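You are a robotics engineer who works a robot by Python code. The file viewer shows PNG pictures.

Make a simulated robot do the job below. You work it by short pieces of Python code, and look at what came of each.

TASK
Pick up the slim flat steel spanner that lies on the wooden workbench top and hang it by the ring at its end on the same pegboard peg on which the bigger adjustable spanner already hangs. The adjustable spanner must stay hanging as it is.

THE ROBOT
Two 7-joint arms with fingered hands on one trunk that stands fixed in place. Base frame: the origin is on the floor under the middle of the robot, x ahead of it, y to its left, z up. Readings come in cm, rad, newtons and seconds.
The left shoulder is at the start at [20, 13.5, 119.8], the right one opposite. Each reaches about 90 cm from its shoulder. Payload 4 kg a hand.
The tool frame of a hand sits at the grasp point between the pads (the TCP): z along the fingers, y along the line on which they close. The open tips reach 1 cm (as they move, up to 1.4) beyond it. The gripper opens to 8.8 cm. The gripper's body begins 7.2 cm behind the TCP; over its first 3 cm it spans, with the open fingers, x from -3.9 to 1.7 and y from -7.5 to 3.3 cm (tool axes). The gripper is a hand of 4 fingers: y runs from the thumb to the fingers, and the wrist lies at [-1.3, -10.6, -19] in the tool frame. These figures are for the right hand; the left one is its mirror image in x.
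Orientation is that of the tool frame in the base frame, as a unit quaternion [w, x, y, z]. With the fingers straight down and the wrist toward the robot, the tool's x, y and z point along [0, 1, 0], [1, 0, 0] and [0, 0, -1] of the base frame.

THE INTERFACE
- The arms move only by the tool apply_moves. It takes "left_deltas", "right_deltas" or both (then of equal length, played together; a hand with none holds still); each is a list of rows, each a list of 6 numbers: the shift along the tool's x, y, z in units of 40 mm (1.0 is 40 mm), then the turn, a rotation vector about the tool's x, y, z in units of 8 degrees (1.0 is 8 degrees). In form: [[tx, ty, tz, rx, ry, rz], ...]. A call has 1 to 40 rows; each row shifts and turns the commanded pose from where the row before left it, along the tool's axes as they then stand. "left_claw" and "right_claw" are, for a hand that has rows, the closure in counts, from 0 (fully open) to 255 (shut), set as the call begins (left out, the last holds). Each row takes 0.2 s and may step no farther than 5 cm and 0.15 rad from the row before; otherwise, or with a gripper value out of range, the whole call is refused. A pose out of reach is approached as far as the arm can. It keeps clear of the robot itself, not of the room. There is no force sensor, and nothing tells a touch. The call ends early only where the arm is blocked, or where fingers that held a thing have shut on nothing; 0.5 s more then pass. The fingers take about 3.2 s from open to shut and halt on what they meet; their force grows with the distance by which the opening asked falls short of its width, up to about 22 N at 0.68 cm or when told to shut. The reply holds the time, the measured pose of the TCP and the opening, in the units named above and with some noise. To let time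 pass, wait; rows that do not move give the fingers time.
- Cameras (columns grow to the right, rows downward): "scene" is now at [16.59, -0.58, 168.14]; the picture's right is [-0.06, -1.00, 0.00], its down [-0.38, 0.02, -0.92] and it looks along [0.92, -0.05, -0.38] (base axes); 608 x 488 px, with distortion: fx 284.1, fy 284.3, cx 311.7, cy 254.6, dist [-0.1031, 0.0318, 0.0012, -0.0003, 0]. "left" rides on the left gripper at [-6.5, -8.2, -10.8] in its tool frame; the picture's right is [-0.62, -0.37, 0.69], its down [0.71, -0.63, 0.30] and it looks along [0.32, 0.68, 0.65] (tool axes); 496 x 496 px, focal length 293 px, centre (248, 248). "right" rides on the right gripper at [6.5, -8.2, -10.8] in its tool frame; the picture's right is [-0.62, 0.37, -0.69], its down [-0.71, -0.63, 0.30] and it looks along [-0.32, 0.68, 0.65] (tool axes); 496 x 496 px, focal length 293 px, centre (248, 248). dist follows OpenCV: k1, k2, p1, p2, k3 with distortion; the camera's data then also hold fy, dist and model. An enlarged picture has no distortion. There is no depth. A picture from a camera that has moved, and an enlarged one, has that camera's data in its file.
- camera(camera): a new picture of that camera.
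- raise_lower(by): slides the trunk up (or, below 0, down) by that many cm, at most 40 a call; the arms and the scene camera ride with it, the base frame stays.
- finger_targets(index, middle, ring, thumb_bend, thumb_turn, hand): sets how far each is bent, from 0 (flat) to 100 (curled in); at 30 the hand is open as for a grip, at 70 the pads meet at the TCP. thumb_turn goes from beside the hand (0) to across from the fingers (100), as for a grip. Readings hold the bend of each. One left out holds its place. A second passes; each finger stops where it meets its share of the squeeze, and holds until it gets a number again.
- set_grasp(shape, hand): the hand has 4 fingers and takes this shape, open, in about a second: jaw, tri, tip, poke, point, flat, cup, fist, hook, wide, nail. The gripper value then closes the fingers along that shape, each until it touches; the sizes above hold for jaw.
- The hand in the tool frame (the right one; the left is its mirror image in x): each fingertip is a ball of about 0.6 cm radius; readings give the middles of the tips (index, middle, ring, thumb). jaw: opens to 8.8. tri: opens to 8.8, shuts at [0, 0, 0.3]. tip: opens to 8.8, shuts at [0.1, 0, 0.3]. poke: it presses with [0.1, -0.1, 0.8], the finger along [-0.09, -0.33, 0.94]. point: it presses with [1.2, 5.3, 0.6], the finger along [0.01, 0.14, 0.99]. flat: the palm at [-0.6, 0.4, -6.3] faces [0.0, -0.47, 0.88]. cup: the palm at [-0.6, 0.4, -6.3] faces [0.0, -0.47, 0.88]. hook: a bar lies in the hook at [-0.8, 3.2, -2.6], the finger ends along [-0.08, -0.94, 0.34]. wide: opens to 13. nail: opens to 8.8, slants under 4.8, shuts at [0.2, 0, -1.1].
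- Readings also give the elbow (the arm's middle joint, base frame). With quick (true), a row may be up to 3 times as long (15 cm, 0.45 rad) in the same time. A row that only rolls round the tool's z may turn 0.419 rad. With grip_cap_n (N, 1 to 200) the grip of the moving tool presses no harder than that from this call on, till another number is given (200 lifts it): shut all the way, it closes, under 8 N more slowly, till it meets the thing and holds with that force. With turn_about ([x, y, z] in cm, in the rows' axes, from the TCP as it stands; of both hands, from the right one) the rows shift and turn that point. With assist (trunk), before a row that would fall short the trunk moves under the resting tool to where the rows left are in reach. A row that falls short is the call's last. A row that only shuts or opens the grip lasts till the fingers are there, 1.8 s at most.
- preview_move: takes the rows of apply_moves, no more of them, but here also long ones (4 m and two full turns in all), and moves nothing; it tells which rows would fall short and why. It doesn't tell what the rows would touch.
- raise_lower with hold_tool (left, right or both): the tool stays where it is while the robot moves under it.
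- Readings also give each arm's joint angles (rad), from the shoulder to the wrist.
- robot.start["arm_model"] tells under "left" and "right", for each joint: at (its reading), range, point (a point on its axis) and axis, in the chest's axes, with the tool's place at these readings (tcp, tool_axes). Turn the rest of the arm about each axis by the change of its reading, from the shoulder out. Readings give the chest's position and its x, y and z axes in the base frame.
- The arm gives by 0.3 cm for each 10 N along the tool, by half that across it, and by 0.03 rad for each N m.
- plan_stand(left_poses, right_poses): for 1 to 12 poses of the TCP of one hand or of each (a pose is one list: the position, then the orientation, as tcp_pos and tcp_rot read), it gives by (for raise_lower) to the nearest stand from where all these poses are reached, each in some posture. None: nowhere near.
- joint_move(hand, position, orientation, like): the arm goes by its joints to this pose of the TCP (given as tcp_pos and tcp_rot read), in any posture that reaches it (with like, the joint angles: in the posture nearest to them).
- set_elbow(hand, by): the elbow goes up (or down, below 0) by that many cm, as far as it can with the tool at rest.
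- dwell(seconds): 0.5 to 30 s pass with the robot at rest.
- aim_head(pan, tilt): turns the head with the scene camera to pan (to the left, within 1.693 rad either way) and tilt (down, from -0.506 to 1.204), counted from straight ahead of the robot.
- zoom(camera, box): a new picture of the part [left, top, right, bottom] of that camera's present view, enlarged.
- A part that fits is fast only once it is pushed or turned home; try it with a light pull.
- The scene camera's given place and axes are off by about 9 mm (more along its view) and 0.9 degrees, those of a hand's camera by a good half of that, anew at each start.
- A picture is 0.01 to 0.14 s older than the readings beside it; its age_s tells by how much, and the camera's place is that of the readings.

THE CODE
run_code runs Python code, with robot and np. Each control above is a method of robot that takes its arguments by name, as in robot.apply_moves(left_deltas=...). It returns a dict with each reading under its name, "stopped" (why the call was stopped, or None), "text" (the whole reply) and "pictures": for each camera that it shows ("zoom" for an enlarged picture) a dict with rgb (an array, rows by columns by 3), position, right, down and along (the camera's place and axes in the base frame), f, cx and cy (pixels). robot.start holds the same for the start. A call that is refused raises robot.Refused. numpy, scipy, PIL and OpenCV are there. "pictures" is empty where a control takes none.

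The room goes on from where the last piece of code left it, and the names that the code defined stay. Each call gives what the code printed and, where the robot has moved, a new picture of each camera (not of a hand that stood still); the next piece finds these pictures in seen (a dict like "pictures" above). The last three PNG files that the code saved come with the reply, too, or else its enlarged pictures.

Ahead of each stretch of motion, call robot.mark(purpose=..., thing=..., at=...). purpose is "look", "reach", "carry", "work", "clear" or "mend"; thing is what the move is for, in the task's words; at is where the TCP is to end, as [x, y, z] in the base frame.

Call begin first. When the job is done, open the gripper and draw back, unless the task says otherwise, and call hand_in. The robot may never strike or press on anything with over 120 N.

Request:
begin()

```text
The code runs in /workdir/runs/start0.
time: 0.0
left_tcp_pos: [42.11, 19.04, 165.42]
left_tcp_rot: [0.0, 0.707, 0.707, 0.0]
left_finger_gap: 8.74
left_shape: jaw
left_bend: [30.0, 30.0, 30.0, 30.0, 97.0]
left_fingertips: [[-0.52, 4.88, 0.25], [0.88, 5.0, 0.27], [2.35, 5.0, 0.03], [-0.01, -4.97, 0.14]]
left_joint angles: [-0.079, -0.169, -0.344, 0.75, 0.117, 1.923, -0.202]
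left_elbow: [17.33, 14.88, 156.01]
right_tcp_pos: [43.92, -14.01, 165.42]
right_tcp_rot: [0.0, 0.707, 0.707, 0.0]
right_finger_gap: 8.75
right_shape: jaw
right_bend: [30.0, 30.0, 30.0, 30.0, 97.0]
right_fingertips: [[0.59, 4.88, 0.18], [-0.94, 5.06, 0.35], [-2.25, 4.95, -0.02], [-0.03, -5.01, 0.04]]
right_joint angles: [-0.009, -0.148, -0.082, 0.747, 0.035, 1.897, -0.052]
right_elbow: [18.14, -13.63, 155.95]
trunk travel left (down, up): [-65.3, 11.7]
chest position: [20.13, -0.0, 119.71]
chest axes: [[1.0, -0.0002, -0.0009], [0.0002, 1.0, 0.0], [0.0009, 0.0, 1.0]]
head pan, tilt: [-0.054, 0.393]
at 0 s; pictures: scene, right, left
```

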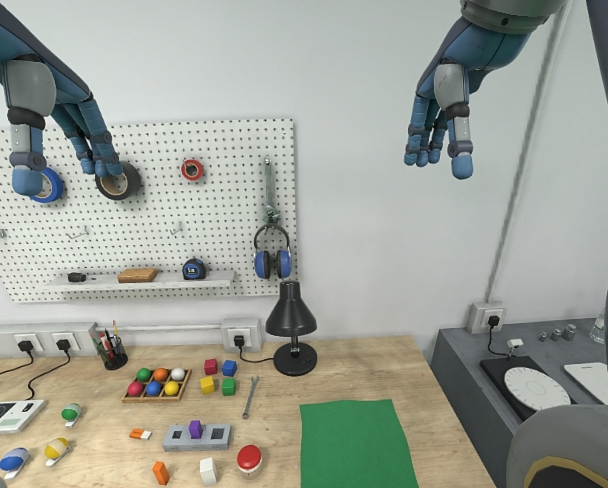

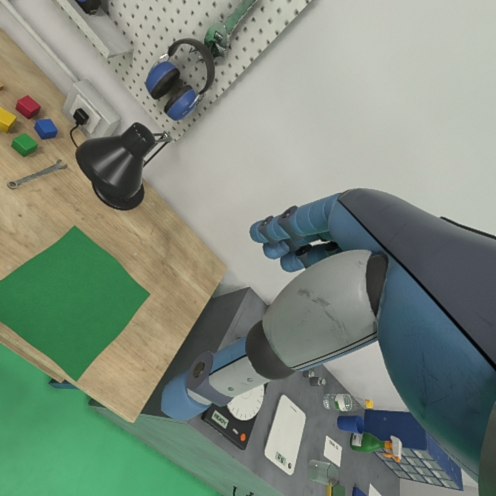

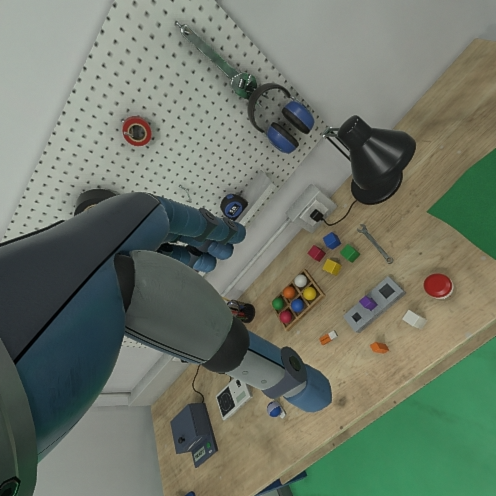

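```python
import json
from PIL import Image
print(robot.start.keys())
for k,v in robot.start['pictures'].items():
    print(k,{a:b for a,b in v.items() if a!='rgb'})
print(robot.start['arm_model'])
Z={}
Z['s_sp']=robot.zoom(camera='scene',box=[215,365,285,435])['pictures']['zoom']
Z['s_peg']=robot.zoom(camera='scene',box=[230,145,310,225])['pictures']['zoom']
Z['l_peg']=robot.zoom(camera='left',box=[150,0,230,80])['pictures']['zoom']
for k,v in Z.items():
    print(k,v['rgb'].shape,{a:b for a,b in v.items() if a!='rgb'})
```

```text
dict_keys(['stopped', 'text', 'time', 'left_tcp_pos', 'left_tcp_rot', 'left_finger_gap', 'left_shape', 'left_bend', 'left_fingertips', 'left_joint angles', 'left_elbow', 'right_tcp_pos', 'right_tcp_rot', 'right_finger_gap', 'right_shape', 'right_bend', 'right_fingertips', 'right_joint angles', 'right_elbow', 'trunk travel left (down, up)', 'chest position', 'chest axes', 'head pan, tilt', 'pictures', 'arm_model'])
scene {'position': array([ 16.59,  -0.58, 168.14]), 'right': array([-5.500e-02, -9.985e-01,  1.000e-04]), 'down': array([-0.3823,  0.021 , -0.9238]), 'along': array([ 0.9224, -0.0509, -0.3829]), 'f': 284.1, 'cx': 311.7, 'cy': 254.6, 'fy': 284.3, 'dist': array([-0.1031,  0.0318,  0.0012, -0.0003,  0.    ]), 'model': 'radial', 'age_s': 0.027}
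right {'position': array([ 35.82,  -7.57, 176.3 ]), 'right': array([ 0.3689, -0.6203,  0.6921]), 'down': array([-0.6319, -0.7136, -0.3027]), 'along': array([ 0.6816, -0.3257, -0.6552]), 'f': 292.6, 'cx': 248.0, 'cy': 248.0, 'age_s': 0.042}
left {'position': array([ 33.93,  12.45, 176.24]), 'right': array([-0.3682, -0.6192, -0.6936]), 'down': array([-0.6304,  0.7146, -0.3032]), 'along': array([ 0.6833,  0.3256, -0.6534]), 'f': 292.6, 'cx': 248.0, 'cy': 248.0, 'age_s': 0.021}
{'left': {'at': [-0.07906, -0.16895, -0.34313, 0.75032, 0.11641, 1.92335, -0.20228], 'range': [[-2.16421, 2.16421], [-1.46608, 2.05949], [-2.56563, 2.56563], [0.03491, 2.56563], [-2.86234, 2.86234], [-2.00713, 2.00713], [-3.00197, 3.00197]], 'point': [[-0.09, 13.5, -14.95], [-0.11, 13.5, 0.05], [-1.93, 13.64, 10.7], [-2.66, 14.94, 36.16], [-0.29, 16.19, 46.7], [11.14, 20.29, 64.73], [15.36, 20.29, 59.14]], 'axis': [[-0.0009, 0.0, 1.0], [0.0791, 0.9969, 0.0001], [0.1685, -0.0133, -0.9856], [-0.2561, 0.965, -0.0568], [-0.5257, -0.1883, -0.8296], [-0.1601, 0.9797, -0.1209], [-0.6026, 0.0, 0.7981]], 'slides': [False, False, False, False, False, False, False], 'tcp': [21.75, 19.03, 45.75], 'tool_axes': [[0.0003, 1.0, 0.0002], [1.0, -0.0003, 0.0009], [0.0009, 0.0002, -1.0]]}, 'right': {'at': [-0.00803, -0.14818, -0.08116, 0.74718, 0.0356, 1.89752, -0.05288], 'range': [[-2.16421, 2.16421], [-1.46608, 2.05949], [-2.56563, 2.56563], [0.03491, 2.56563], [-2.86234, 2.86234], [-2.00713, 2.00713], [-3.00197, 3.00197]], 'point': [[-0.09, -13.5, -14.95], [-0.11, -13.5, 0.05], [-1.71, -13.52, 10.74], [-1.81, -13.82, 36.23], [0.88, -14.14, 46.77], [13.08, -15.24, 64.72], [17.3, -15.24, 59.13]], 'axis': [[0.0009, 0.0, -1.0], [-0.0081, 1.0, 0.0], [-0.1485, -0.0012, 0.9889], [0.0721, 0.9973, 0.0121], [0.5613, -0.0506, 0.826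], [0.0427, 0.9986, 0.0321], [0.6026, -0.0001, -0.798]], 'slides': [False, False, False, False, False, False, False], 'tcp': [23.69, -13.98, 45.75], 'tool_axes': [[0.0006, 1.0, 0.0003], [1.0, -0.0006, 0.001], [0.001, 0.0003, -1.0]]}}
s_sp (486, 608, 3) {'position': array([ 16.59,  -0.58, 168.14]), 'right': array([-5.500e-02, -9.985e-01,  1.000e-04]), 'down': array([-0.3823,  0.021 , -0.9238]), 'along': array([ 0.9224, -0.0509, -0.3829]), 'f': 1797.0, 'cx': 710.2, 'cy': -708.4, 'age_s': 0.027}
s_peg (486, 608, 3) {'position': array([ 16.59,  -0.58, 168.14]), 'right': array([-5.500e-02, -9.985e-01,  1.000e-04]), 'down': array([-0.3823,  0.021 , -0.9238]), 'along': array([ 0.9224, -0.0509, -0.3829]), 'f': 1672.8, 'cx': 555.3, 'cy': 660.9, 'age_s': 0.027}
l_peg (496, 496, 3) {'position': array([ 33.93,  12.45, 176.24]), 'right': array([-0.3682, -0.6192, -0.6936]), 'down': array([-0.6304,  0.7146, -0.3032]), 'along': array([ 0.6833,  0.3256, -0.6534]), 'f': 1813.9, 'cx': 607.6, 'cy': 1537.6, 'age_s': 0.021}
at 0 s; pictures: 002_zoom.png, 003_zoom.png, 004_zoom.png
```

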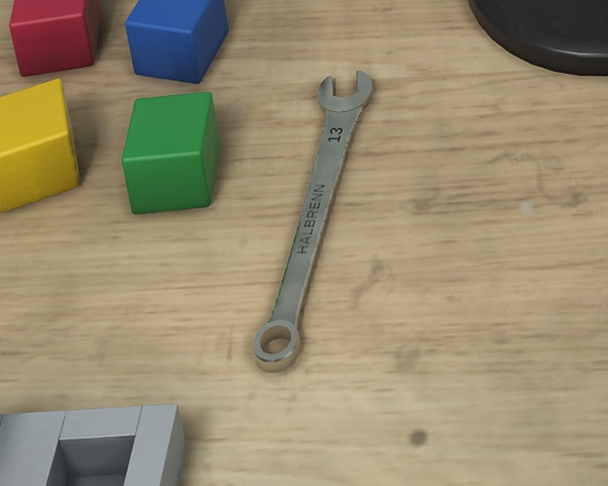

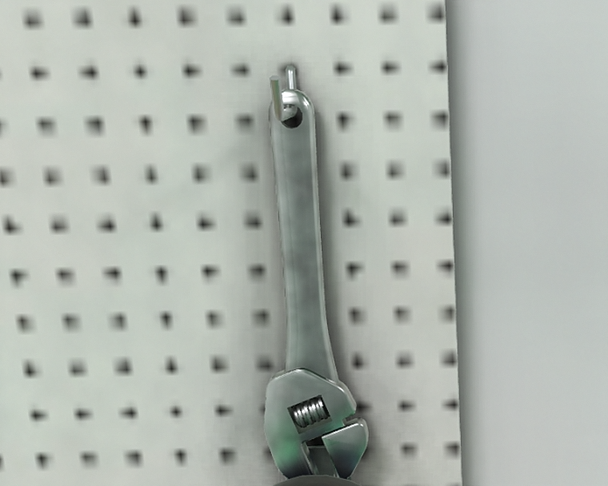

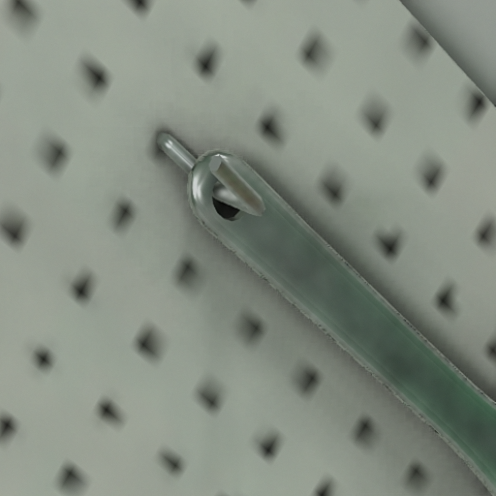

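```python
Z['l_sp']=robot.zoom(camera='left',box=[335,205,415,285])['pictures']['zoom']
Z['r_sp']=robot.zoom(camera='right',box=[0,135,80,215])['pictures']['zoom']
Z['s_peg2']=robot.zoom(camera='scene',box=[250,148,286,177])['pictures']['zoom']
for k,v in Z.items():
    print(k,v['rgb'].shape,{a:b for a,b in v.items() if a in('f','cx','cy')})
```

```text
s_sp (486, 608, 3) {'f': 1797.0, 'cx': 710.2, 'cy': -708.4}
s_peg (486, 608, 3) {'f': 1672.8, 'cx': 555.3, 'cy': 660.9}
l_peg (496, 496, 3) {'f': 1813.9, 'cx': 607.6, 'cy': 1537.6}
l_sp (496, 496, 3) {'f': 1813.9, 'cx': -539.4, 'cy': 266.6}
r_sp (496, 496, 3) {'f': 1813.9, 'cx': 1537.6, 'cy': 700.6}
s_peg2 (486, 608, 3) {'f': 3948.6, 'cx': 921.5, 'cy': 1542.9}
at 0 s; pictures: 005_zoom.png, 006_zoom.png, 007_zoom.png
```

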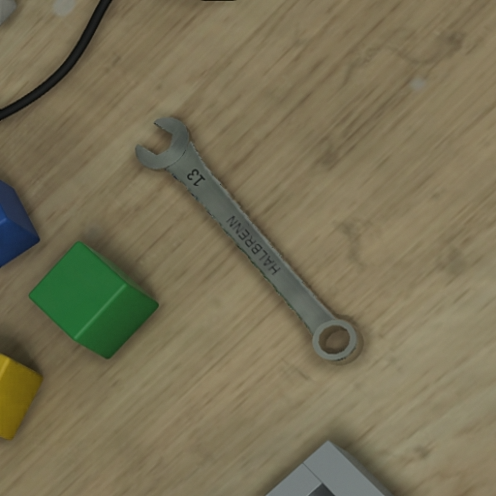

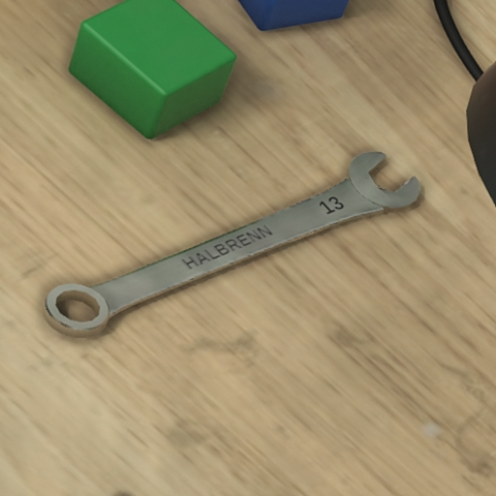

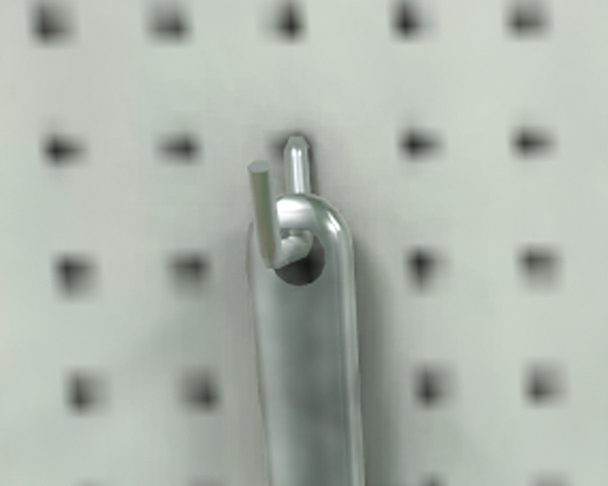

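```python
import cv2
np.set_printoptions(precision=3,suppress=True,linewidth=160)
def ray(p,u,v):
    if 'dist' in p and p.get('dist') is not None:
        K=np.array([[p['f'],0,p['cx']],[0,p.get('fy',p['f']),p['cy']],[0,0,1]])
        x,y=cv2.undistortPoints(np.array([[[u,v]]],float),K,np.array(p['dist'],float))[0,0]
    else:
        x=(u-p['cx'])/p['f'];y=(v-p['cy'])/p.get('fy',p['f'])
    d=np.array(p['along'])+x*np.array(p['right'])+y*np.array(p['down'])
    return np.array(p['position'],float),d/np.linalg.norm(d)
def proj(p,X):
    d=np.array(X,float)-p['position']
    z=d@p['along'];x=d@p['right']/z;y=d@p['down']/z
    if p.get('dist') is not None:
        k1,k2,p1,p2,k3=p['dist'];r2=x*x+y*y;k=1+k1*r2+k2*r2*r2
        x,y=x*k+2*p1*x*y+p2*(r2+2*x*x),y*k+p1*(r2+2*y*y)+2*p2*x*y
    return np.array([p['cx']+p['f']*x,p['cy']+p.get('fy',p['f'])*y])
def tri(*obs):
    A=np.zeros((3,3));b=np.zeros(3);rs=[]
    for p,u,v in obs:
        o,d=ray(p,u,v);M=np.eye(3)-np.outer(d,d);A+=M;b+=M@o;rs.append((o,M))
    X=np.linalg.solve(A,b)
    return X,np.array([np.linalg.norm(M@(X-o)) for o,M in rs])
def onplane(p,u,v,ax,val):
    o,d=ray(p,u,v);return o+d*(val-o[ax])/d[ax]
print('ring',tri((Z['s_sp'],276,341),(Z['l_sp'],335,339.5),(Z['r_sp'],77,306)))
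print('ring LR',tri((Z['l_sp'],335,339.5),(Z['r_sp'],77,306)))
print('jaw',tri((Z['s_sp'],344,97),(Z['l_sp'],167,147),(Z['r_sp'],381,190)))
print('jaw LR',tri((Z['l_sp'],167,147),(Z['r_sp'],381,190)))
print('13',tri((Z['s_sp'],335.5,134),(Z['l_sp'],195,177),(Z['r_sp'],331.5,206)))
print('peg tip',tri((Z['s_peg2'],259,166),(Z['l_peg'],216,163)))
print('peg bend',tri((Z['s_peg2'],271,260),(Z['l_peg'],258,209)))
print('peg root',tri((Z['s_peg2'],296,142),(Z['l_peg'],165,138)))
S=robot.start['pictures']
Image.fromarray(S['scene']['rgb']).resize((1216,976),Image.LANCZOS).save('a.png')
Image.fromarray(S['right']['rgb']).resize((992,992),Image.LANCZOS).save('b.png')
Image.fromarray(S['left']['rgb']).resize((992,992),Image.LANCZOS).save('c.png')
```

```text
ring (array([73.972, 16.418, 93.192]), array([0.704, 0.682, 0.306]))
ring LR (array([75.3  , 17.258, 89.867]), array([0.12, 0.12]))
jaw (array([87.693, 15.105, 93.004]), array([0.734, 0.805, 0.501]))
jaw LR (array([90.442, 16.072, 88.125]), array([0.165, 0.165]))
13 (array([85.081, 15.26 , 93.367]), array([0.76 , 0.779, 0.388]))
peg tip (array([ 95.211,   7.944, 163.187]), array([0.646, 0.646]))
peg bend (array([ 96.441,   7.963, 161.416]), array([0.652, 0.652]))
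peg root (array([102.169,   7.921, 163.205]), array([0.705, 0.705]))
at 0 s; pictures: a.png, b.png, c.png
```

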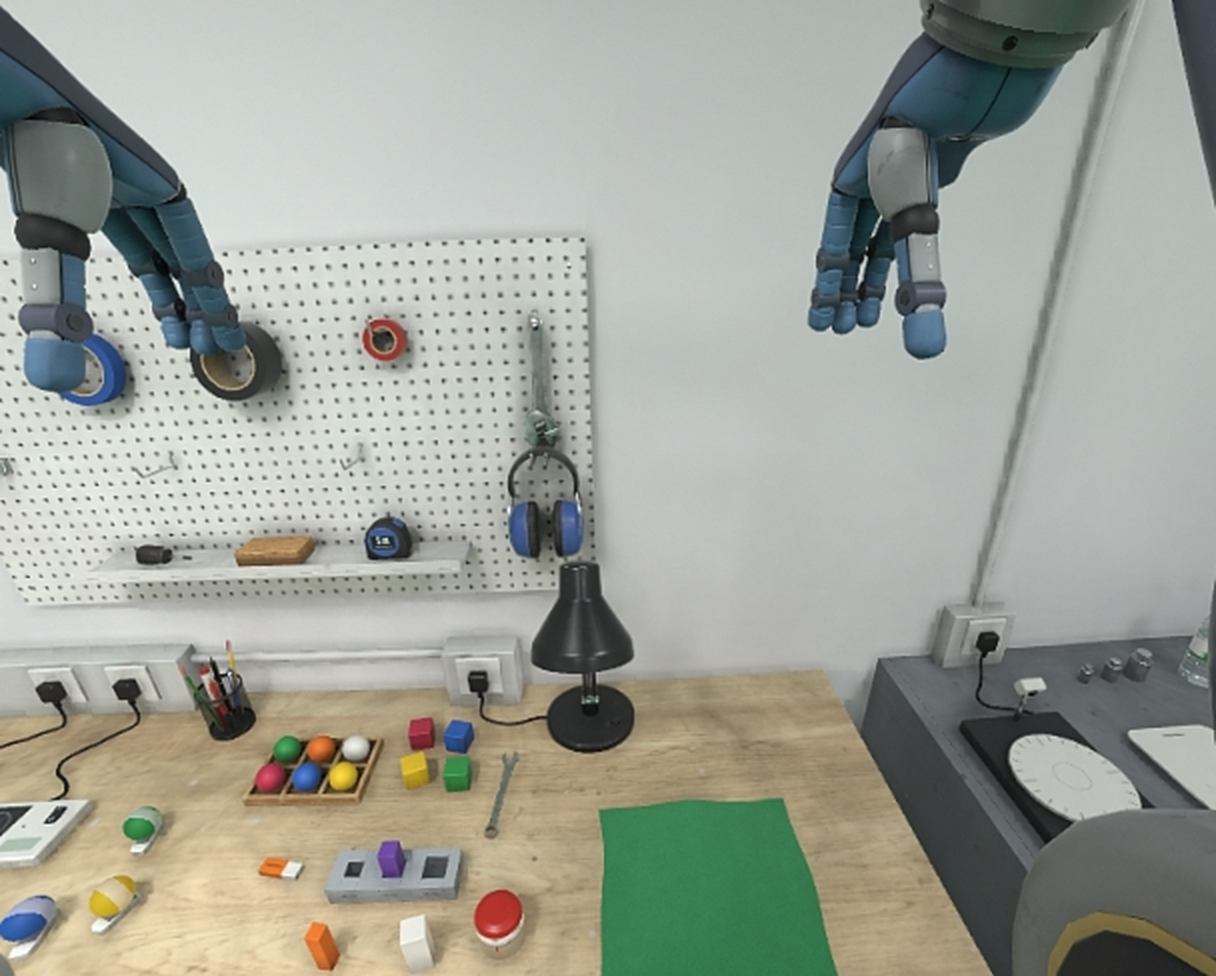

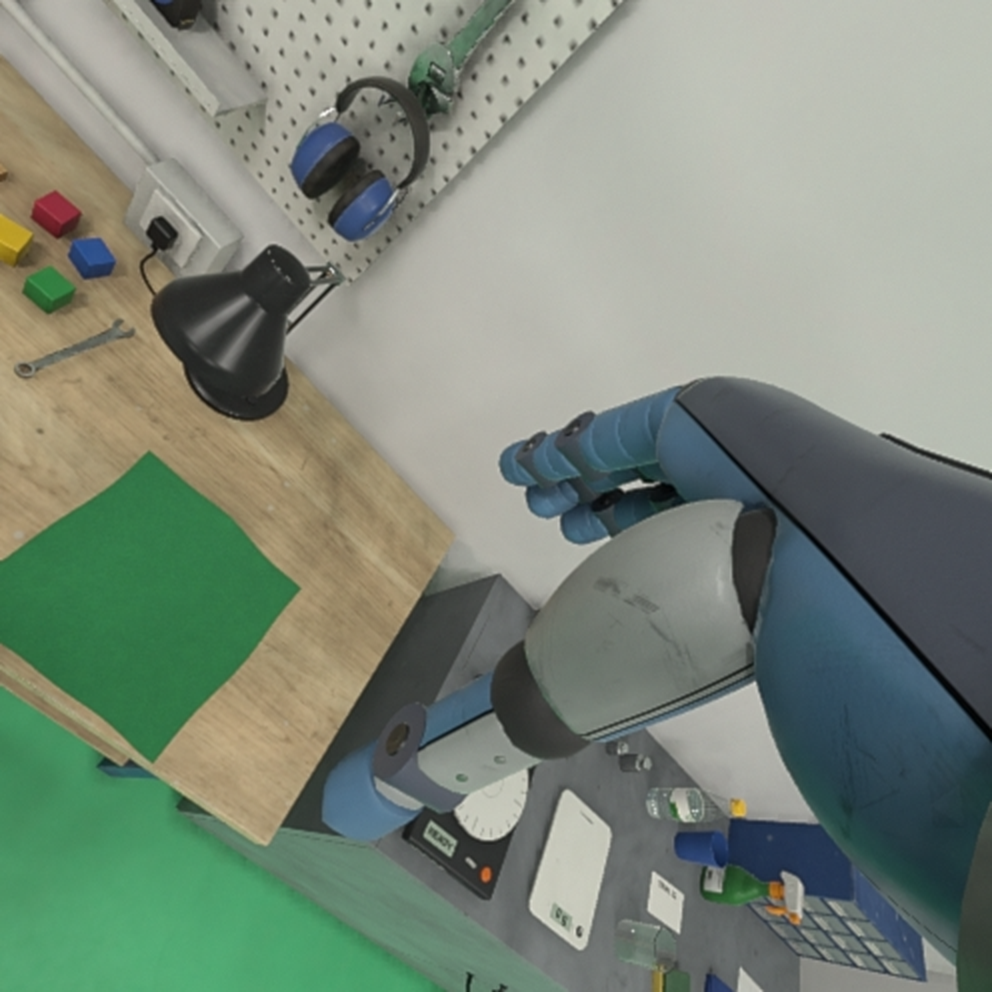

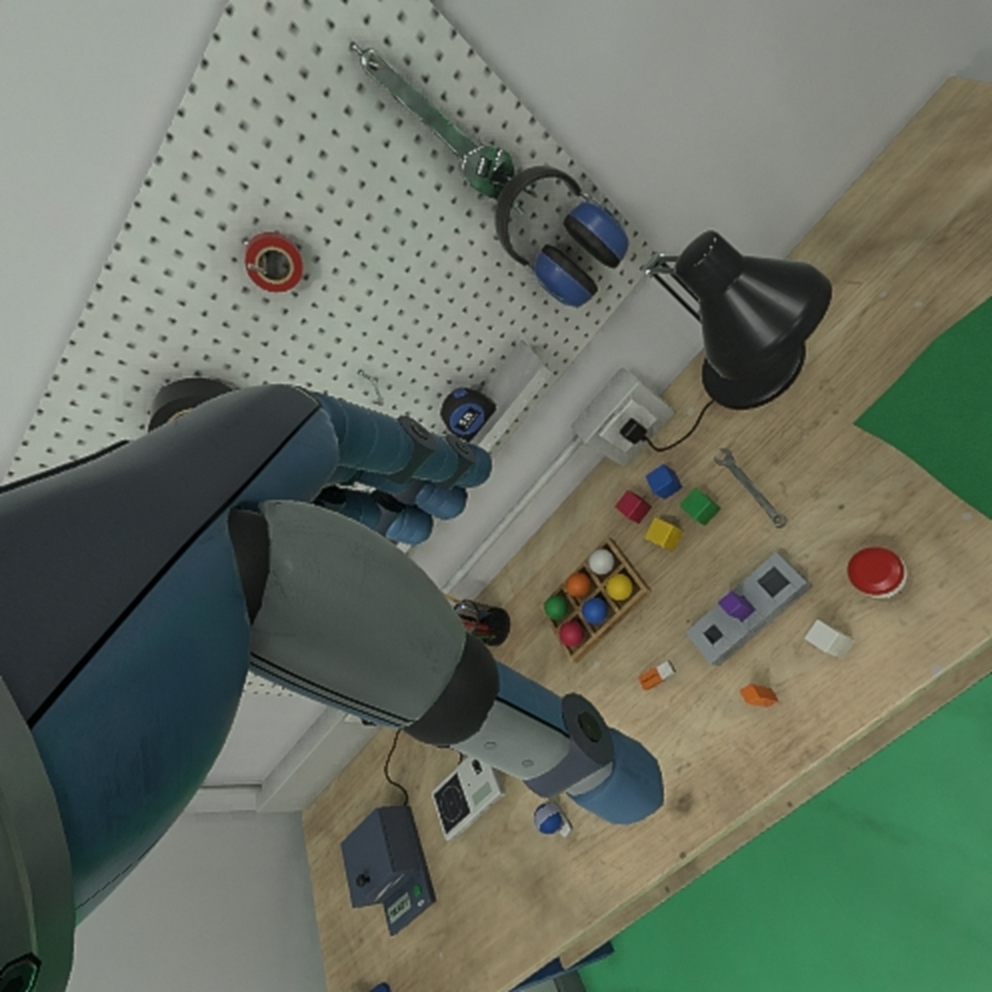

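```python
def zoom(cam,box):
    return robot.zoom(camera=cam,box=[float(b) for b in box])['pictures']['zoom']
def projN(p,X):
    d=np.asarray(X,float)-p['position']
    z=d@p['along'];x=d@p['right']/z;y=d@p['down']/z
    if p.get('dist') is not None:
        k1,k2,p1,p2,k3=p['dist'];r2=x*x+y*y;k=1+k1*r2+k2*r2*r2
        x,y=x*k+2*p1*x*y+p2*(r2+2*x*x),y*k+p1*(r2+2*y*y)+2*p2*x*y
    return np.stack([p['cx']+p['f']*x,p['cy']+p.get('fy',p['f'])*y],-1)
def rect(p,O,eu,ev,W,H):
    u,v=np.meshgrid(np.arange(W),np.arange(H))
    X=np.array(O)+u[...,None]*np.array(eu)+v[...,None]*np.array(ev)
    m=projN(p,X).astype(np.float32)-0.5
    return cv2.remap(p['rgb'],m[...,0],m[...,1],cv2.INTER_CUBIC)
PB={'scene':zoom('scene',[110,110,330,300]),'left':zoom('left',[90,0,340,250]),'right':zoom('right',[90,0,320,230])}
BN={'scene':zoom('scene',[150,320,430,488]),'left':zoom('left',[260,140,496,376]),'right':zoom('right',[0,80,280,360])}
pbO=[105,45,180];pbu=[0,-0.1,0];pbv=[0,0,-0.1]
ims=[rect(PB[k],pbO,pbu,pbv,500,700) for k in PB]
Image.fromarray(np.hstack(ims)).save('a.png')
bO=[110,45,90];bu=[0,-0.125,0];bv=[-0.125,0,0]
imb=[rect(BN[k],bO,bu,bv,640,560) for k in BN]
Image.fromarray(np.hstack(imb)).save('b.png')
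```

```text
at 0 s; pictures: a.png, b.png
```

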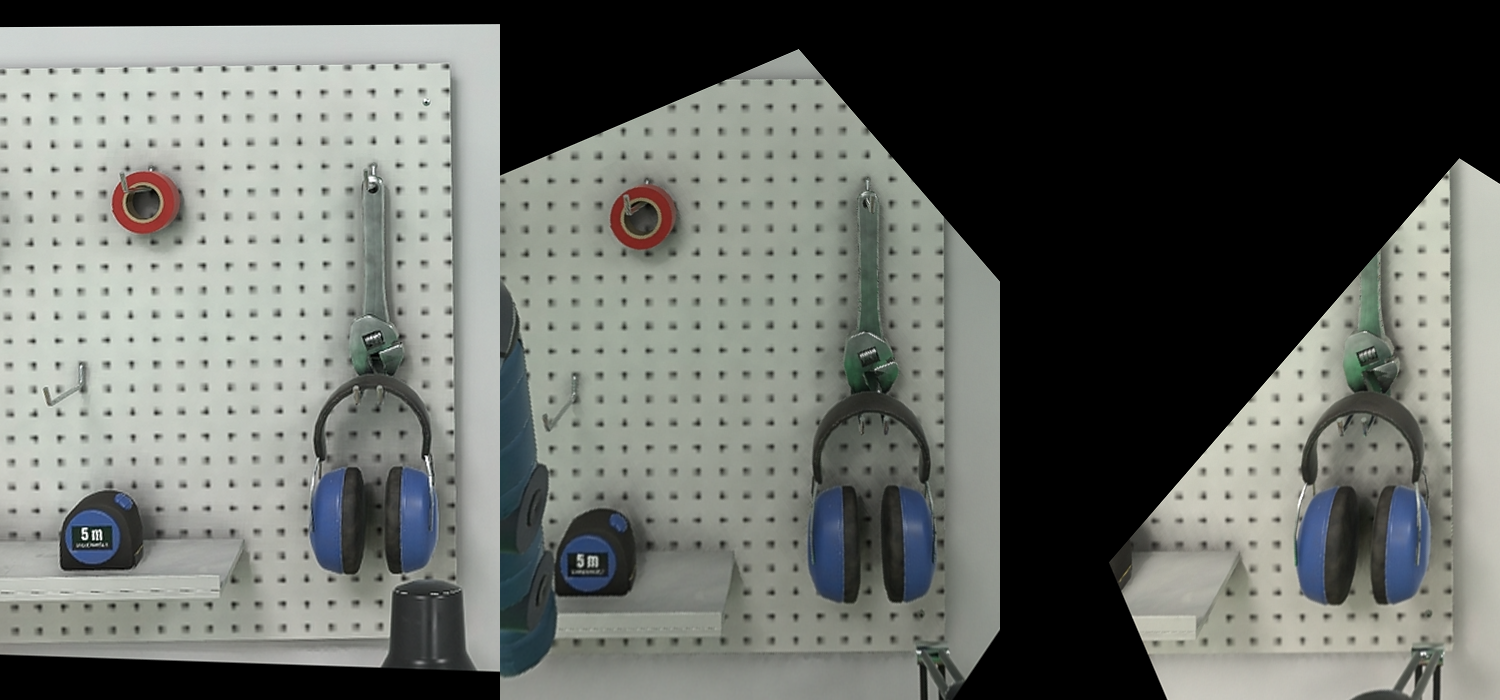

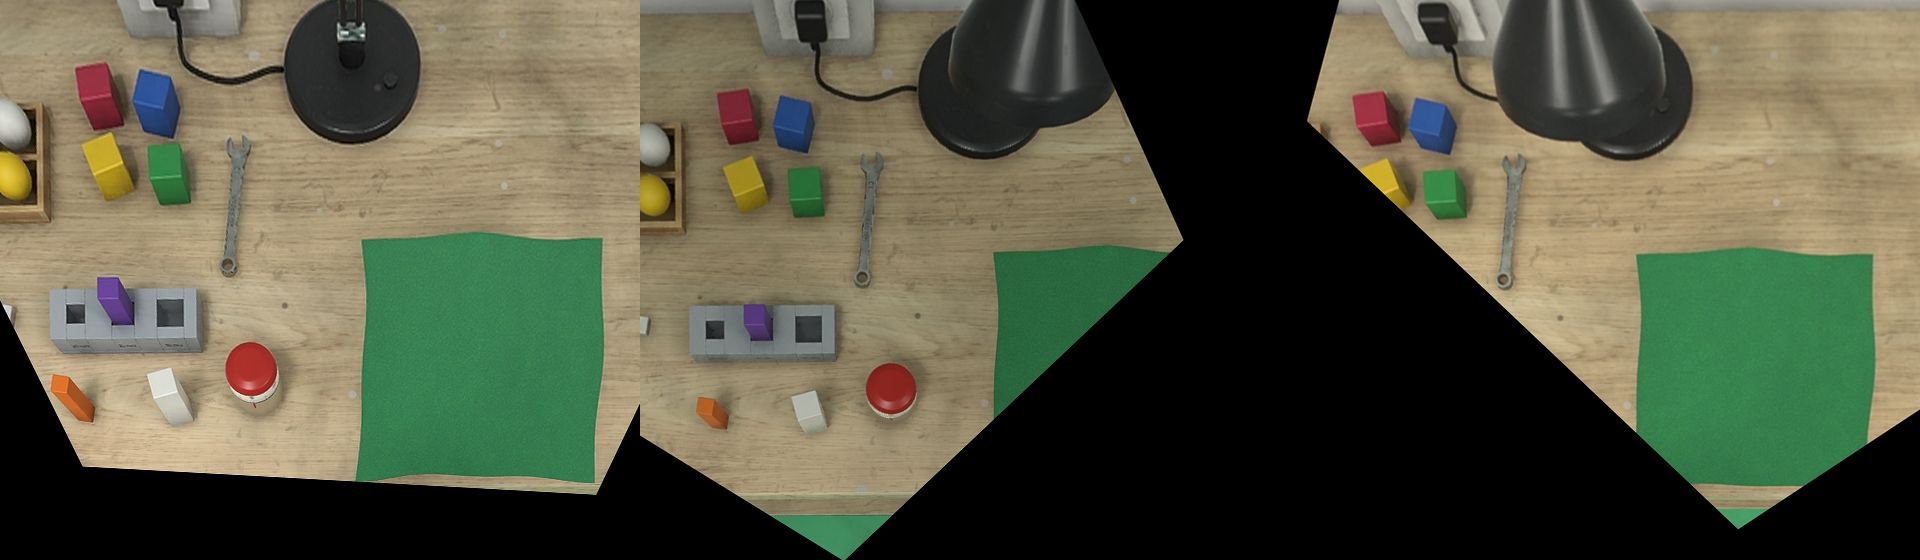

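```python
from scipy.spatial.transform import Rotation as Rot
from scipy.optimize import least_squares
from scipy import ndimage as ndi
def holes(im):
    g=cv2.cvtColor(im,cv2.COLOR_RGB2GRAY).astype(np.float32)
    bg=ndi.median_filter(g,21)
    d=ndi.gaussian_filter((bg-g)/(bg+1),2.2)
    mx=(d==ndi.maximum_filter(d,15))&(d>0.22)&(bg>100)
    pts=[]
    for v,u in zip(*np.nonzero(mx)):
        if min(u,v)<12 or u>g.shape[1]-13 or v>g.shape[0]-13: continue
        w=g[v-10:v+11,u-10:u+11]
        edge=np.r_[w[0],w[-1],w[:,0],w[:,-1]]
        if edge.min()<0.8*bg[v,u]: continue
        ww=np.clip(np.median(edge)*0.92-w,0,None)
        c=ndi.center_of_mass(ww);pts.append([u-10+c[1],v-10+c[0]])
    return np.array(pts)
def index_holes(pts,seed_px,seed_ij,pitch=25.0):
    Hh=np.array([[1/pitch,0,seed_ij[0]-seed_px[0]/pitch],[0,1/pitch,seed_ij[1]-seed_px[1]/pitch],[0,0,1]])
    for rad in (80,130,200,300,500,900):
        ij=cv2.perspectiveTransform(pts[None],Hh)[0];r=np.round(ij)
        ok=(np.linalg.norm(pts-seed_px,axis=1)<rad)&(np.abs(ij-r).max(1)<0.22)
        if ok.sum()>=8:
            if rad<300:
                A,_=cv2.estimateAffinePartial2D(pts[ok],r[ok],method=cv2.LMEDS);Hh=np.vstack([A,[0,0,1]])
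            else: Hh,_=cv2.findHomography(pts[ok],r[ok])
    return pts[ok],r[ok],np.abs(ij-r)[ok].std()
HO=[]
for k,im,sp,sij in zip(PB,ims,[(373,166),(368,181),(425,333)],[(0,0),(0,0),(2,6)]):
    pts=holes(im);p,ij,e=index_holes(pts,np.array(sp,float),sij)
    X=np.array(pbO)+p[:,:1]*np.array(pbu)+p[:,1:]*np.array(pbv)
    HO.append((k,PB[k],projN(PB[k],X),ij))
    A=np.linalg.lstsq(np.c_[ij,np.ones(len(ij))],X[:,1:],rcond=None)[0]
    print(k,len(pts),len(p),e,ij.min(0),ij.max(0),A.ravel())
def prep(im):
    g=cv2.cvtColor(im,cv2.COLOR_RGB2GRAY).astype(np.float32)
    return (ndi.gaussian_filter(g,1.0)-ndi.gaussian_filter(g,6))/(ndi.gaussian_filter(g,6)+1)
def woodmask(im):
    h=cv2.cvtColor(im,cv2.COLOR_RGB2HSV)
    return (h[...,0]>10)&(h[...,0]<30)&(h[...,1]<130)&(h[...,2]>70)
def match(imA,imB,step=24,hw=20,sr=22,thr=0.6):
    a,b=prep(imA),prep(imB);ma=ndi.minimum_filter(woodmask(imA),2*hw+9);mb=ndi.minimum_filter(woodmask(imB),2*hw+9)
    out=[]
    for v in range(hw+sr,a.shape[0]-hw-sr,step):
        for u in range(hw+sr,a.shape[1]-hw-sr,step):
            if not ma[v,u]: continue
            r=cv2.matchTemplate(b[v-hw-sr:v+hw+sr+1,u-hw-sr:u+hw+sr+1],a[v-hw:v+hw+1,u-hw:u+hw+1],cv2.TM_CCOEFF_NORMED)
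            j,i=np.unravel_index(r.argmax(),r.shape)
            if r[j,i]<thr or min(i,j)==0 or max(i,j)==2*sr: continue
            du=0.5*(r[j,i-1]-r[j,i+1])/(r[j,i-1]-2*r[j,i]+r[j,i+1]);dv=0.5*(r[j-1,i]-r[j+1,i])/(r[j-1,i]-2*r[j,i]+r[j+1,i])
            if not mb[v+j-sr,u+i-sr]: continue
            out.append([u,v,u+i-sr+du,v+j-sr+dv])
    out=np.array(out)
    if len(out)>6:
        Hh,m=cv2.findHomography(out[:,:2],out[:,2:],cv2.RANSAC,1.0);out=out[m[:,0]>0]
    return out
BM=[];ks=list(BN)
for a,b in ((0,1),(0,2),(1,2)):
    m=match(imb[a],imb[b]);print(ks[a],ks[b],len(m),(m[:,2:]-m[:,:2]).mean(0))
    f=lambda q:np.array(bO)+q[:,:1]*np.array(bu)+q[:,1:]*np.array(bv)
    BM.append((ks[a],BN[ks[a]],projN(BN[ks[a]],f(m[:,:2])),ks[b],BN[ks[b]],projN(BN[ks[b]],f(m[:,2:]))))
CI={'scene':0,'left':1,'right':2}
def corr(p,k,x):
    e=x[6*CI[k]:6*CI[k]+6]
    R=np.stack([p['right'],p['down'],p['along']],1)
    R2=R@Rot.from_rotvec(e[3:]).as_matrix()
    q=dict(p);q['position']=p['position']+R@e[:3];q['right'],q['down'],q['along']=R2.T
    return q
def planeN(p,uv,ax,val):
    d=p['along']+((uv[:,:1]-p['cx'])/p['f'])*p['right']+((uv[:,1:]-p['cy'])/p['f'])*p['down']
    return p['position']+d*((val-p['position'][ax])/d[:,ax:ax+1])
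sig=np.r_[0.45,0.45,0.7,[np.radians(0.55)]*3,([0.27,0.27,0.4]+[np.radians(0.33)]*3)*2]
def res(x,verbose=False):
    zb,xb,y0,z0,ph,pv,yaw=x[18:25]
    r=[x[:18]/sig,[yaw/0.02]]
    for k,p,uv,ij in HO:
        X=np.c_[xb+yaw*ij[:,0]*ph,y0-ij[:,0]*ph,z0-ij[:,1]*pv]
        q=corr(p,k,x);dep=(X-q['position'])@q['along']
        e=(projN(q,X)-uv)*dep[:,None]/q['f'];r.append(e.ravel()/0.12)
        if verbose: print('holes',k,e.std())
    for ka,pa,ua,kb,pb,ub in BM:
        e=(planeN(corr(pa,ka,x),ua,2,zb)-planeN(corr(pb,kb,x),ub,2,zb))[:,:2];r.append(e.ravel()/0.08)
        if verbose: print('bench',ka,kb,e.std())
    return np.concatenate(r)
x0=np.r_[np.zeros(18),90,105,8,162,2.54,2.54,0]
sol=least_squares(res,x0,x_scale='jac');XC=sol.x;res(XC,True)
sd=np.sqrt(np.diag(np.linalg.inv(sol.jac.T@sol.jac)))
print(XC[:18].reshape(3,6)*[1,1,1,57.3,57.3,57.3]);print(XC[18:],sd[18:])
```

```text
scene 289 289 0.014060034112125383 [-15.  -4.] [ 3. 19.] [ -2.454   0.031  -0.046  -2.435   7.718 163.492]
left 237 237 0.015243267139699429 [-14.  -4.] [ 3. 19.] [ -2.438   0.016  -0.01   -2.428   8.309 162.12 ]
numpy/_core/_methods.py:222: RuntimeWarning: Degrees of freedom <= 0 for slice
  ret = _var(a, axis=axis, dtype=dtype, out=out, ddof=ddof,
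numpy/_core/_methods.py:180: RuntimeWarning: invalid value encountered in divide
  arrmean = um.true_divide(arrmean, div, out=arrmean,
numpy/_core/_methods.py:214: RuntimeWarning: invalid value encountered in scalar divide
  ret = ret.dtype.type(ret / rcount)
Traceback (most recent call last):
  File "code5", line 35, in <module>
    print(k,len(pts),len(p),e,ij.min(0),ij.max(0),A.ravel())
                              ~~~~~~^^^
ValueError: zero-size array to reduction operation minimum which has no identity
at 0 s; pictures: none, as the robot has not moved
```

```python
HO=HO[:2]
pts=holes(ims[2]);print(len(pts));print(pts[pts[:,0]>415])
pl=holes(ims[1]);print(pl[(pl[:,0]>408)&(pl[:,0]<430)])
Image.fromarray(np.hstack([ims[1][150:680,200:480],ims[2][150:680,200:480]])).resize((1120,1060),Image.LANCZOS).save('a.png')
```

```text
67
[[420.533 226.193]
 [420.988 249.837]
 [421.171 274.636]
 [421.083 298.34 ]
 [421.595 323.582]
 [421.179 347.676]
 [421.2   371.866]
 [421.517 396.852]
 [450.164 444.802]
 [447.623 469.154]
 [446.767 493.556]
 [444.7   517.984]
 [446.824 541.839]
 [448.129 566.302]
 [450.038 590.943]
 [426.257 614.173]]
[[414.927 227.822]
 [415.266 251.368]
 [415.327 276.052]
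 [415.149 299.596]
 [415.581 324.731]
 [415.011 348.777]
 [415.154 372.566]
 [418.452 614.463]]
at 0 s; pictures: a.png
```

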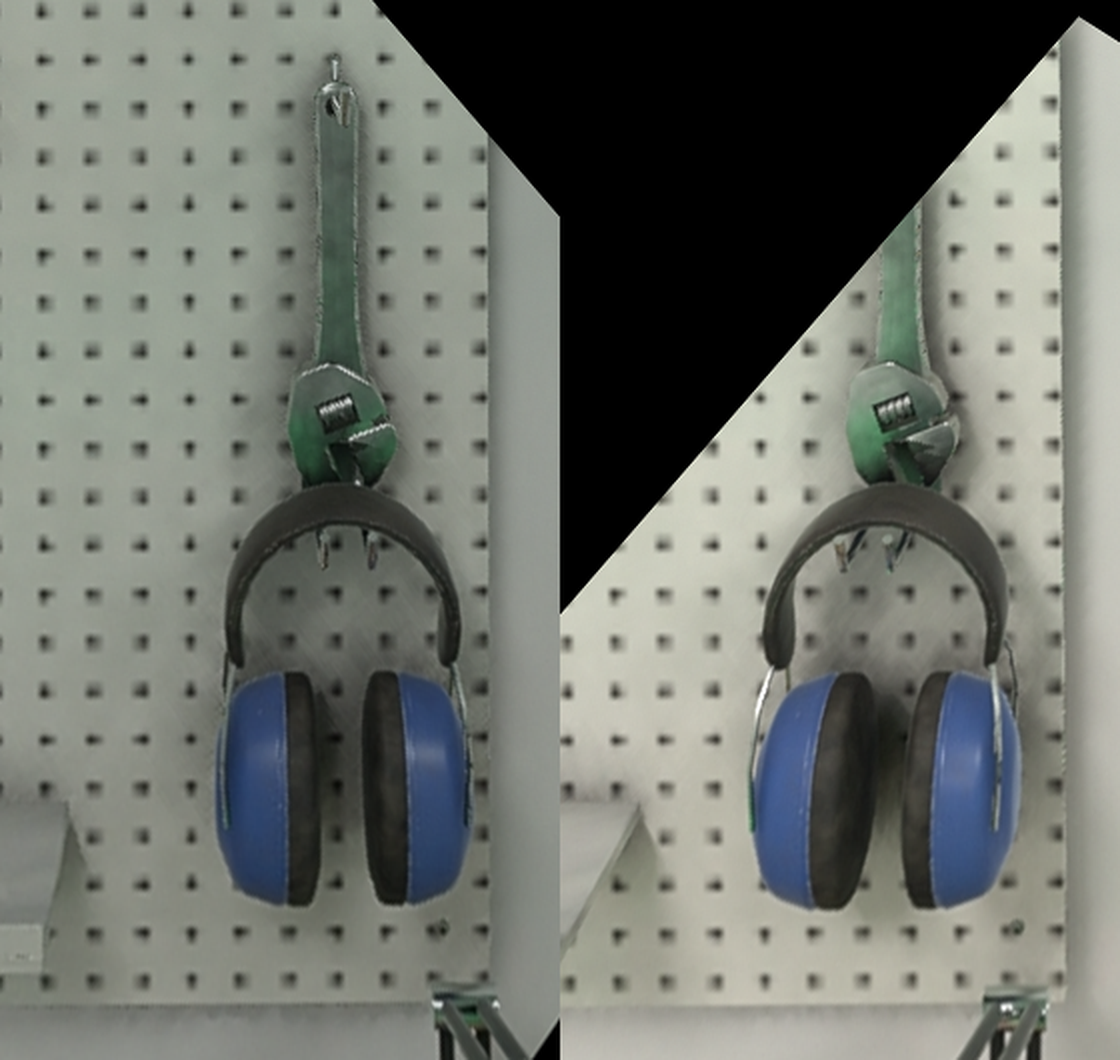

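```python
k='right';p,ij,e=index_holes(pts,np.array([421.6,323.6]),(2,6),24.3)
X=np.array(pbO)+p[:,:1]*np.array(pbu)+p[:,1:]*np.array(pbv)
HO.append((k,PB[k],projN(PB[k],X),ij));print(len(p),e)
def prep(im):
    g=cv2.cvtColor(im,cv2.COLOR_RGB2GRAY).astype(np.float32)
    return (ndi.gaussian_filter(g,1.0)-ndi.gaussian_filter(g,6))/(ndi.gaussian_filter(g,6)+1)
def woodmask(im):
    h=cv2.cvtColor(im,cv2.COLOR_RGB2HSV)
    return (h[...,0]>10)&(h[...,0]<30)&(h[...,1]<130)&(h[...,2]>70)
def match(imA,imB,step=24,hw=20,sr=22,thr=0.6,rt=1.0):
    a,b=prep(imA),prep(imB);ma=ndi.minimum_filter(woodmask(imA),2*hw+9);mb=ndi.minimum_filter(woodmask(imB),2*hw+9)
    out=[]
    for v in range(hw+sr,a.shape[0]-hw-sr,step):
        for u in range(hw+sr,a.shape[1]-hw-sr,step):
            if not ma[v,u]: continue
            r=cv2.matchTemplate(b[v-hw-sr:v+hw+sr+1,u-hw-sr:u+hw+sr+1],a[v-hw:v+hw+1,u-hw:u+hw+1],cv2.TM_CCOEFF_NORMED)
            j,i=np.unravel_index(r.argmax(),r.shape)
            if r[j,i]<thr or min(i,j)==0 or max(i,j)==2*sr: continue
            du=0.5*(r[j,i-1]-r[j,i+1])/(r[j,i-1]-2*r[j,i]+r[j,i+1]);dv=0.5*(r[j-1,i]-r[j+1,i])/(r[j-1,i]-2*r[j,i]+r[j+1,i])
            if not mb[v+j-sr,u+i-sr]: continue
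            out.append([u,v,u+i-sr+du,v+j-sr+dv])
    out=np.array(out)
    if len(out)>6:
        Hh,m=cv2.findHomography(out[:,:2],out[:,2:],cv2.RANSAC,rt);out=out[m[:,0]>0]
    return out
BM=[];ks=list(BN)
for a,b in ((0,1),(0,2),(1,2)):
    m=match(imb[a],imb[b]);print(ks[a],ks[b],len(m),(m[:,2:]-m[:,:2]).mean(0))
    f=lambda q:np.array(bO)+q[:,:1]*np.array(bu)+q[:,1:]*np.array(bv)
    BM.append((ks[a],BN[ks[a]],projN(BN[ks[a]],f(m[:,:2])),ks[b],BN[ks[b]],projN(BN[ks[b]],f(m[:,2:]))))
CI={'scene':0,'left':1,'right':2}
def corr(p,k,x):
    e=x[6*CI[k]:6*CI[k]+6]
    R=np.stack([p['right'],p['down'],p['along']],1)
    R2=R@Rot.from_rotvec(e[3:]).as_matrix()
    q=dict(p);q['position']=p['position']+R@e[:3];q['right'],q['down'],q['along']=R2.T
    return q
def planeN(p,uv,ax,val):
    d=p['along']+((uv[:,:1]-p['cx'])/p['f'])*p['right']+((uv[:,1:]-p['cy'])/p['f'])*p['down']
    return p['position']+d*((val-p['position'][ax])/d[:,ax:ax+1])
sig=np.r_[0.45,0.45,0.7,[np.radians(0.55)]*3,([0.27,0.27,0.4]+[np.radians(0.33)]*3)*2]
def res(x,verbose=False):
    zb,xb,y0,z0,ph,pv,yaw=x[18:25]
    r=[x[:18]/sig,[yaw/0.02]]
    for k,p,uv,ij in HO:
        X=np.c_[xb+yaw*ij[:,0]*ph,y0-ij[:,0]*ph,z0-ij[:,1]*pv]
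        q=corr(p,k,x);dep=(X-q['position'])@q['along']
        e=(projN(q,X)-uv)*dep[:,None]/q['f'];r.append(e.ravel()/0.12)
        if verbose: print('holes',k,e.std())
    for ka,pa,ua,kb,pb,ub in BM:
        e=(planeN(corr(pa,ka,x),ua,2,zb)-planeN(corr(pb,kb,x),ub,2,zb))[:,:2];r.append(e.ravel()/0.08)
        if verbose: print('bench',ka,kb,e.std())
    return np.concatenate(r)
x0=np.r_[np.zeros(18),90,105,8,162,2.44,2.44,0]
sol=least_squares(res,x0,x_scale='jac');XC=sol.x;res(XC,True)
sd=np.sqrt(np.diag(np.linalg.inv(sol.jac.T@sol.jac)))
print(XC[:18].reshape(3,6)*[1,1,1,57.3,57.3,57.3]);print(XC[18:],sd[18:])
```

```text
67 0.023773953816685504
scene left 50 [-7.596 12.647]
scene right 77 [-7.321 17.143]
left right 33 [2.697 1.874]
holes scene 0.045514124970097894
holes left 0.04710379881650409
holes right 0.07648179186066222
bench scene left 0.015221448431726677
bench scene right 0.01900271204715992
bench left right 0.03322608612381915
[[-0.314 -0.929  0.869 -1.373 -0.324  0.528]
 [ 0.538 -0.281 -0.654 -0.24   0.173  0.326]
 [-0.455 -0.311 -0.184 -0.201 -0.557  0.064]]
[ 94.955 101.288   7.668 162.411   2.329   2.329   0.004] [1.436 1.243 0.322 0.329 0.04  0.04  0.004]
at 0 s; pictures: none, as the robot has not moved
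```

```python
def res(x,verbose=False):
    zb,xb,y0,z0,ph,pv,yaw=x[18:25]
    r=[x[:18]/sig,[yaw/0.02]]
    for k,p,uv,ij in HO:
        X=np.c_[xb+yaw*ij[:,0]*ph,y0-ij[:,0]*ph,z0-ij[:,1]*pv]
        q=corr(p,k,x)
        e=(projN(q,X)-uv)/q['f'];r.append(e.ravel()/0.002)
        if verbose: print('holes',k,e.std())
    for ka,pa,ua,kb,pb,ub in BM:
        X=planeN(corr(pa,ka,x),ua,2,zb);q=corr(pb,kb,x)
        e=(projN(q,X)-ub)/q['f'];r.append(e.ravel()/0.001)
        if verbose: print('bench',ka,kb,e.std())
    return np.concatenate(r)
sol=least_squares(res,x0,x_scale='jac');XC=sol.x;res(XC,True)
sd=np.sqrt(np.diag(np.linalg.inv(sol.jac.T@sol.jac)))
print(XC[:18].reshape(3,6)*[1,1,1,57.3,57.3,57.3]);print(XC[18:],sd[18:])
def C(name):
    return corr(Z[name],{'s':'scene','l':'left','r':'right'}[name[0]],XC)
Z['s0']=S['scene'];Z['l0']=S['left'];Z['r0']=S['right']
def report():
    print('ring',tri((C('s_sp'),276,341),(C('l_sp'),335,339.5),(C('r_sp'),77,306)))
    print('jaw',tri((C('s_sp'),344,97),(C('l_sp'),167,147),(C('r_sp'),381,190)))
    print('13',tri((C('s_sp'),335.5,134),(C('l_sp'),195,177),(C('r_sp'),331.5,206)))
    print('peg tip',tri((C('s_peg2'),259,166),(C('l_peg'),216,163)))
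    print('peg bend',tri((C('s_peg2'),271,260),(C('l_peg'),258,209)))
    print('peg root',tri((C('s_peg2'),296,142),(C('l_peg'),165,138)))
    print('lamp top',tri((C('s0'),290,283.5),(C('l0'),350,124),(C('r0'),144,131.5)))
    print('lamp shade',tri((C('s0'),291,322),(C('l0'),383,156),(C('r0'),109,170)))
    print('green cube top',tri((C('s_sp'),168,124),(C('l_sp'),74,290),(C('r_sp'),155,42)))
    print('shelf corner',tri((C('s0'),230,280),(C('l0'),273,184),(C('r0'),110,52)))
    print('worm',tri((C('s_peg'),309,412),(C('r0'),219,38),(C('l0'),243,83)))
report()
AM=robot.start['arm_model']['left']
at=np.array(AM['at']);rng=np.array(AM['range']);JP=np.array(AM['point']);JA=np.array(AM['axis']);JA/=np.linalg.norm(JA,axis=1)[:,None]
def fk(q,chest):
    R=np.eye(3);t=np.zeros(3);pts=[]
    for i in range(7):
        pts.append(R@JP[i]+t+chest)
        Ri=Rot.from_rotvec(JA[i]*(q[i]-at[i])).as_matrix()
        t=t+R@(JP[i]-Ri@JP[i]);R=R@Ri
    return R@np.array(AM['tcp'])+t+chest,R@np.array(AM['tool_axes']).T,np.array(pts)
ch0=np.array(robot.start['chest position'])
for e in (0.035,0.1,0.2,0.3,0.4,0.5,0.6,0.75):
    q=at.copy();q[3]=e;pp=fk(q,ch0)[2];print(e,np.linalg.norm(pp[5]-pp[1]))
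```

```text
holes scene 0.0005606944941405191
holes left 0.0007159745967015391
holes right 0.0011083858646941318
bench scene left 0.00021199195227640101
bench scene right 0.00023043375170212556
bench left right 0.0004118366970947364
[[-0.076 -0.055  0.202 -1.368 -0.333  0.521]
 [-0.014  0.065 -0.281 -0.261  0.135  0.301]
 [ 0.    -0.003  0.273 -0.154 -0.448  0.113]]
[ 88.602 106.878   8.125 161.375   2.512   2.512   0.004] [1.504 1.306 0.339 0.34  0.042 0.042 0.004]
ring (array([74.822, 17.561, 89.478]), array([0.027, 0.02 , 0.038]))
jaw (array([89.412, 16.279, 88.637]), array([0.136, 0.032, 0.167]))
13 (array([86.618, 16.421, 89.15 ]), array([0.016, 0.024, 0.04 ]))
peg tip (array([ 98.561,   8.104, 161.645]), array([0.011, 0.011]))
peg bend (array([ 99.848,   8.141, 159.762]), array([0.01, 0.01]))
peg root (array([106.248,   8.096, 161.508]), array([0.011, 0.011]))
lamp top (array([ 79.394,   2.003, 133.047]), array([0.382, 0.31 , 0.392]))
lamp shade (array([ 74.691,   1.83 , 124.361]), array([0.215, 0.493, 0.418]))
green cube top (array([84.529, 24.309, 92.764]), array([0.077, 0.15 , 0.172]))
shelf corner (array([ 96.493,  21.717, 124.774]), array([0.121, 0.297, 0.183]))
worm (array([103.995,   7.999, 144.3  ]), array([0.197, 0.15 , 0.084]))
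0.035 68.12078423959184
0.1 68.28690337017038
0.2 68.40210135091753
0.3 68.34693018477928
0.4 68.12152922870523
0.5 67.72646787266598
0.6 67.16274428346146
0.75 66.00414975549273
at 0 s; pictures: none, as the robot has not moved
```

```python
def Rq(q): return Rot.from_quat([q[1],q[2],q[3],q[0]]).as_matrix()
def qR(R):
    q=Rot.from_matrix(R).as_quat();return [float(q[3]),float(q[0]),float(q[1]),float(q[2])]
def rot(ax,deg): 
    ax=np.array(ax,float);return Rot.from_rotvec(ax/np.linalg.norm(ax)*np.radians(deg)).as_matrix()
def rows_of(p0,R0,poses):
    out=[]
    for p,R in poses:
        out.append([float(v) for v in np.r_[R0.T@(p-p0)/4.0,np.degrees(Rot.from_matrix(R0.T@R).as_rotvec())/8]])
        p0,R0=p,R
    return out
def slerp(Ra,Rb,s): return Ra@Rot.from_rotvec(s*Rot.from_matrix(Ra.T@Rb).as_rotvec()).as_matrix()
def ease(t,a=0.25):
    t=np.clip(t,0,1);v=1/(1-a)
    return v*t*t/(2*a) if t<a else (1-v*(1-t)**2/(2*a) if t>1-a else v*(t-a/2))
def bez(P,s):
    P=[np.array(p,float) for p in P]
    while len(P)>1: P=[(1-s)*a+s*b for a,b in zip(P,P[1:])]
    return P[0]
def bez_arc(P,s):
    ss=np.linspace(0,1,200);Q=np.array([bez(P,u) for u in ss]);L=np.r_[0,np.cumsum(np.linalg.norm(np.diff(Q,axis=0),axis=1))]
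    return bez(P,np.interp(s*L[-1],L,ss))
def stat(rows):
    r=np.array(rows);print(len(r),'rows; max cm',np.linalg.norm(r[:,:3],axis=1).max()*4,'max rad',np.radians(np.linalg.norm(r[:,3:],axis=1).max()*8))
ring=np.array([74.82,17.56,89.48]);m13=np.array([86.62,16.42,89.15])
ax=m13-ring;ax[2]=0;ax/=np.linalg.norm(ax);side=np.cross([0,0,-1],ax)
print(ax,side)
sp=[rect(C(n),np.r_[ring[:2],89.2]-2*ax-2.5*side,ax/50,side/50,1000,250) for n in('s_sp','l_sp','r_sp')]
Image.fromarray(np.vstack(sp)).save('a.png')
Rg=np.stack([ax,side,[0,0,-1]],1)
pc=np.array(robot.start['left_tcp_pos']);Rc=Rq(robot.start['left_tcp_rot'])
ph=np.r_[(ring+7.6*ax)[:2],97.5]
N=28
poses=[(bez_arc([pc,[58,24,155],[77,21,120],ph],ease((i+1)/N)),slerp(Rc,Rg,ease((i+1)/N/0.8))) for i in range(N)]
rows=rows_of(pc,Rc,poses);stat(rows)
pv=robot.preview_move(left_deltas=rows_of(pc,Rc,poses+[(ph+[0.8,0,-10.5],Rg)]));print(pv['text'])
```

```text
[ 0.995 -0.096  0.   ] [-0.096 -0.995 -0.   ]
28 rows; max cm 3.841516352106475 max rad 0.09923259507376166
every row is in reach
left fingertips at the last pose, as now bent (base frame): [[82.0, 12.0, 86.9], [83.4, 11.8, 86.8], [84.8, 11.6, 87.1], [83.5, 21.8, 87.0]]
at 0 s; pictures: scene, a.png
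```

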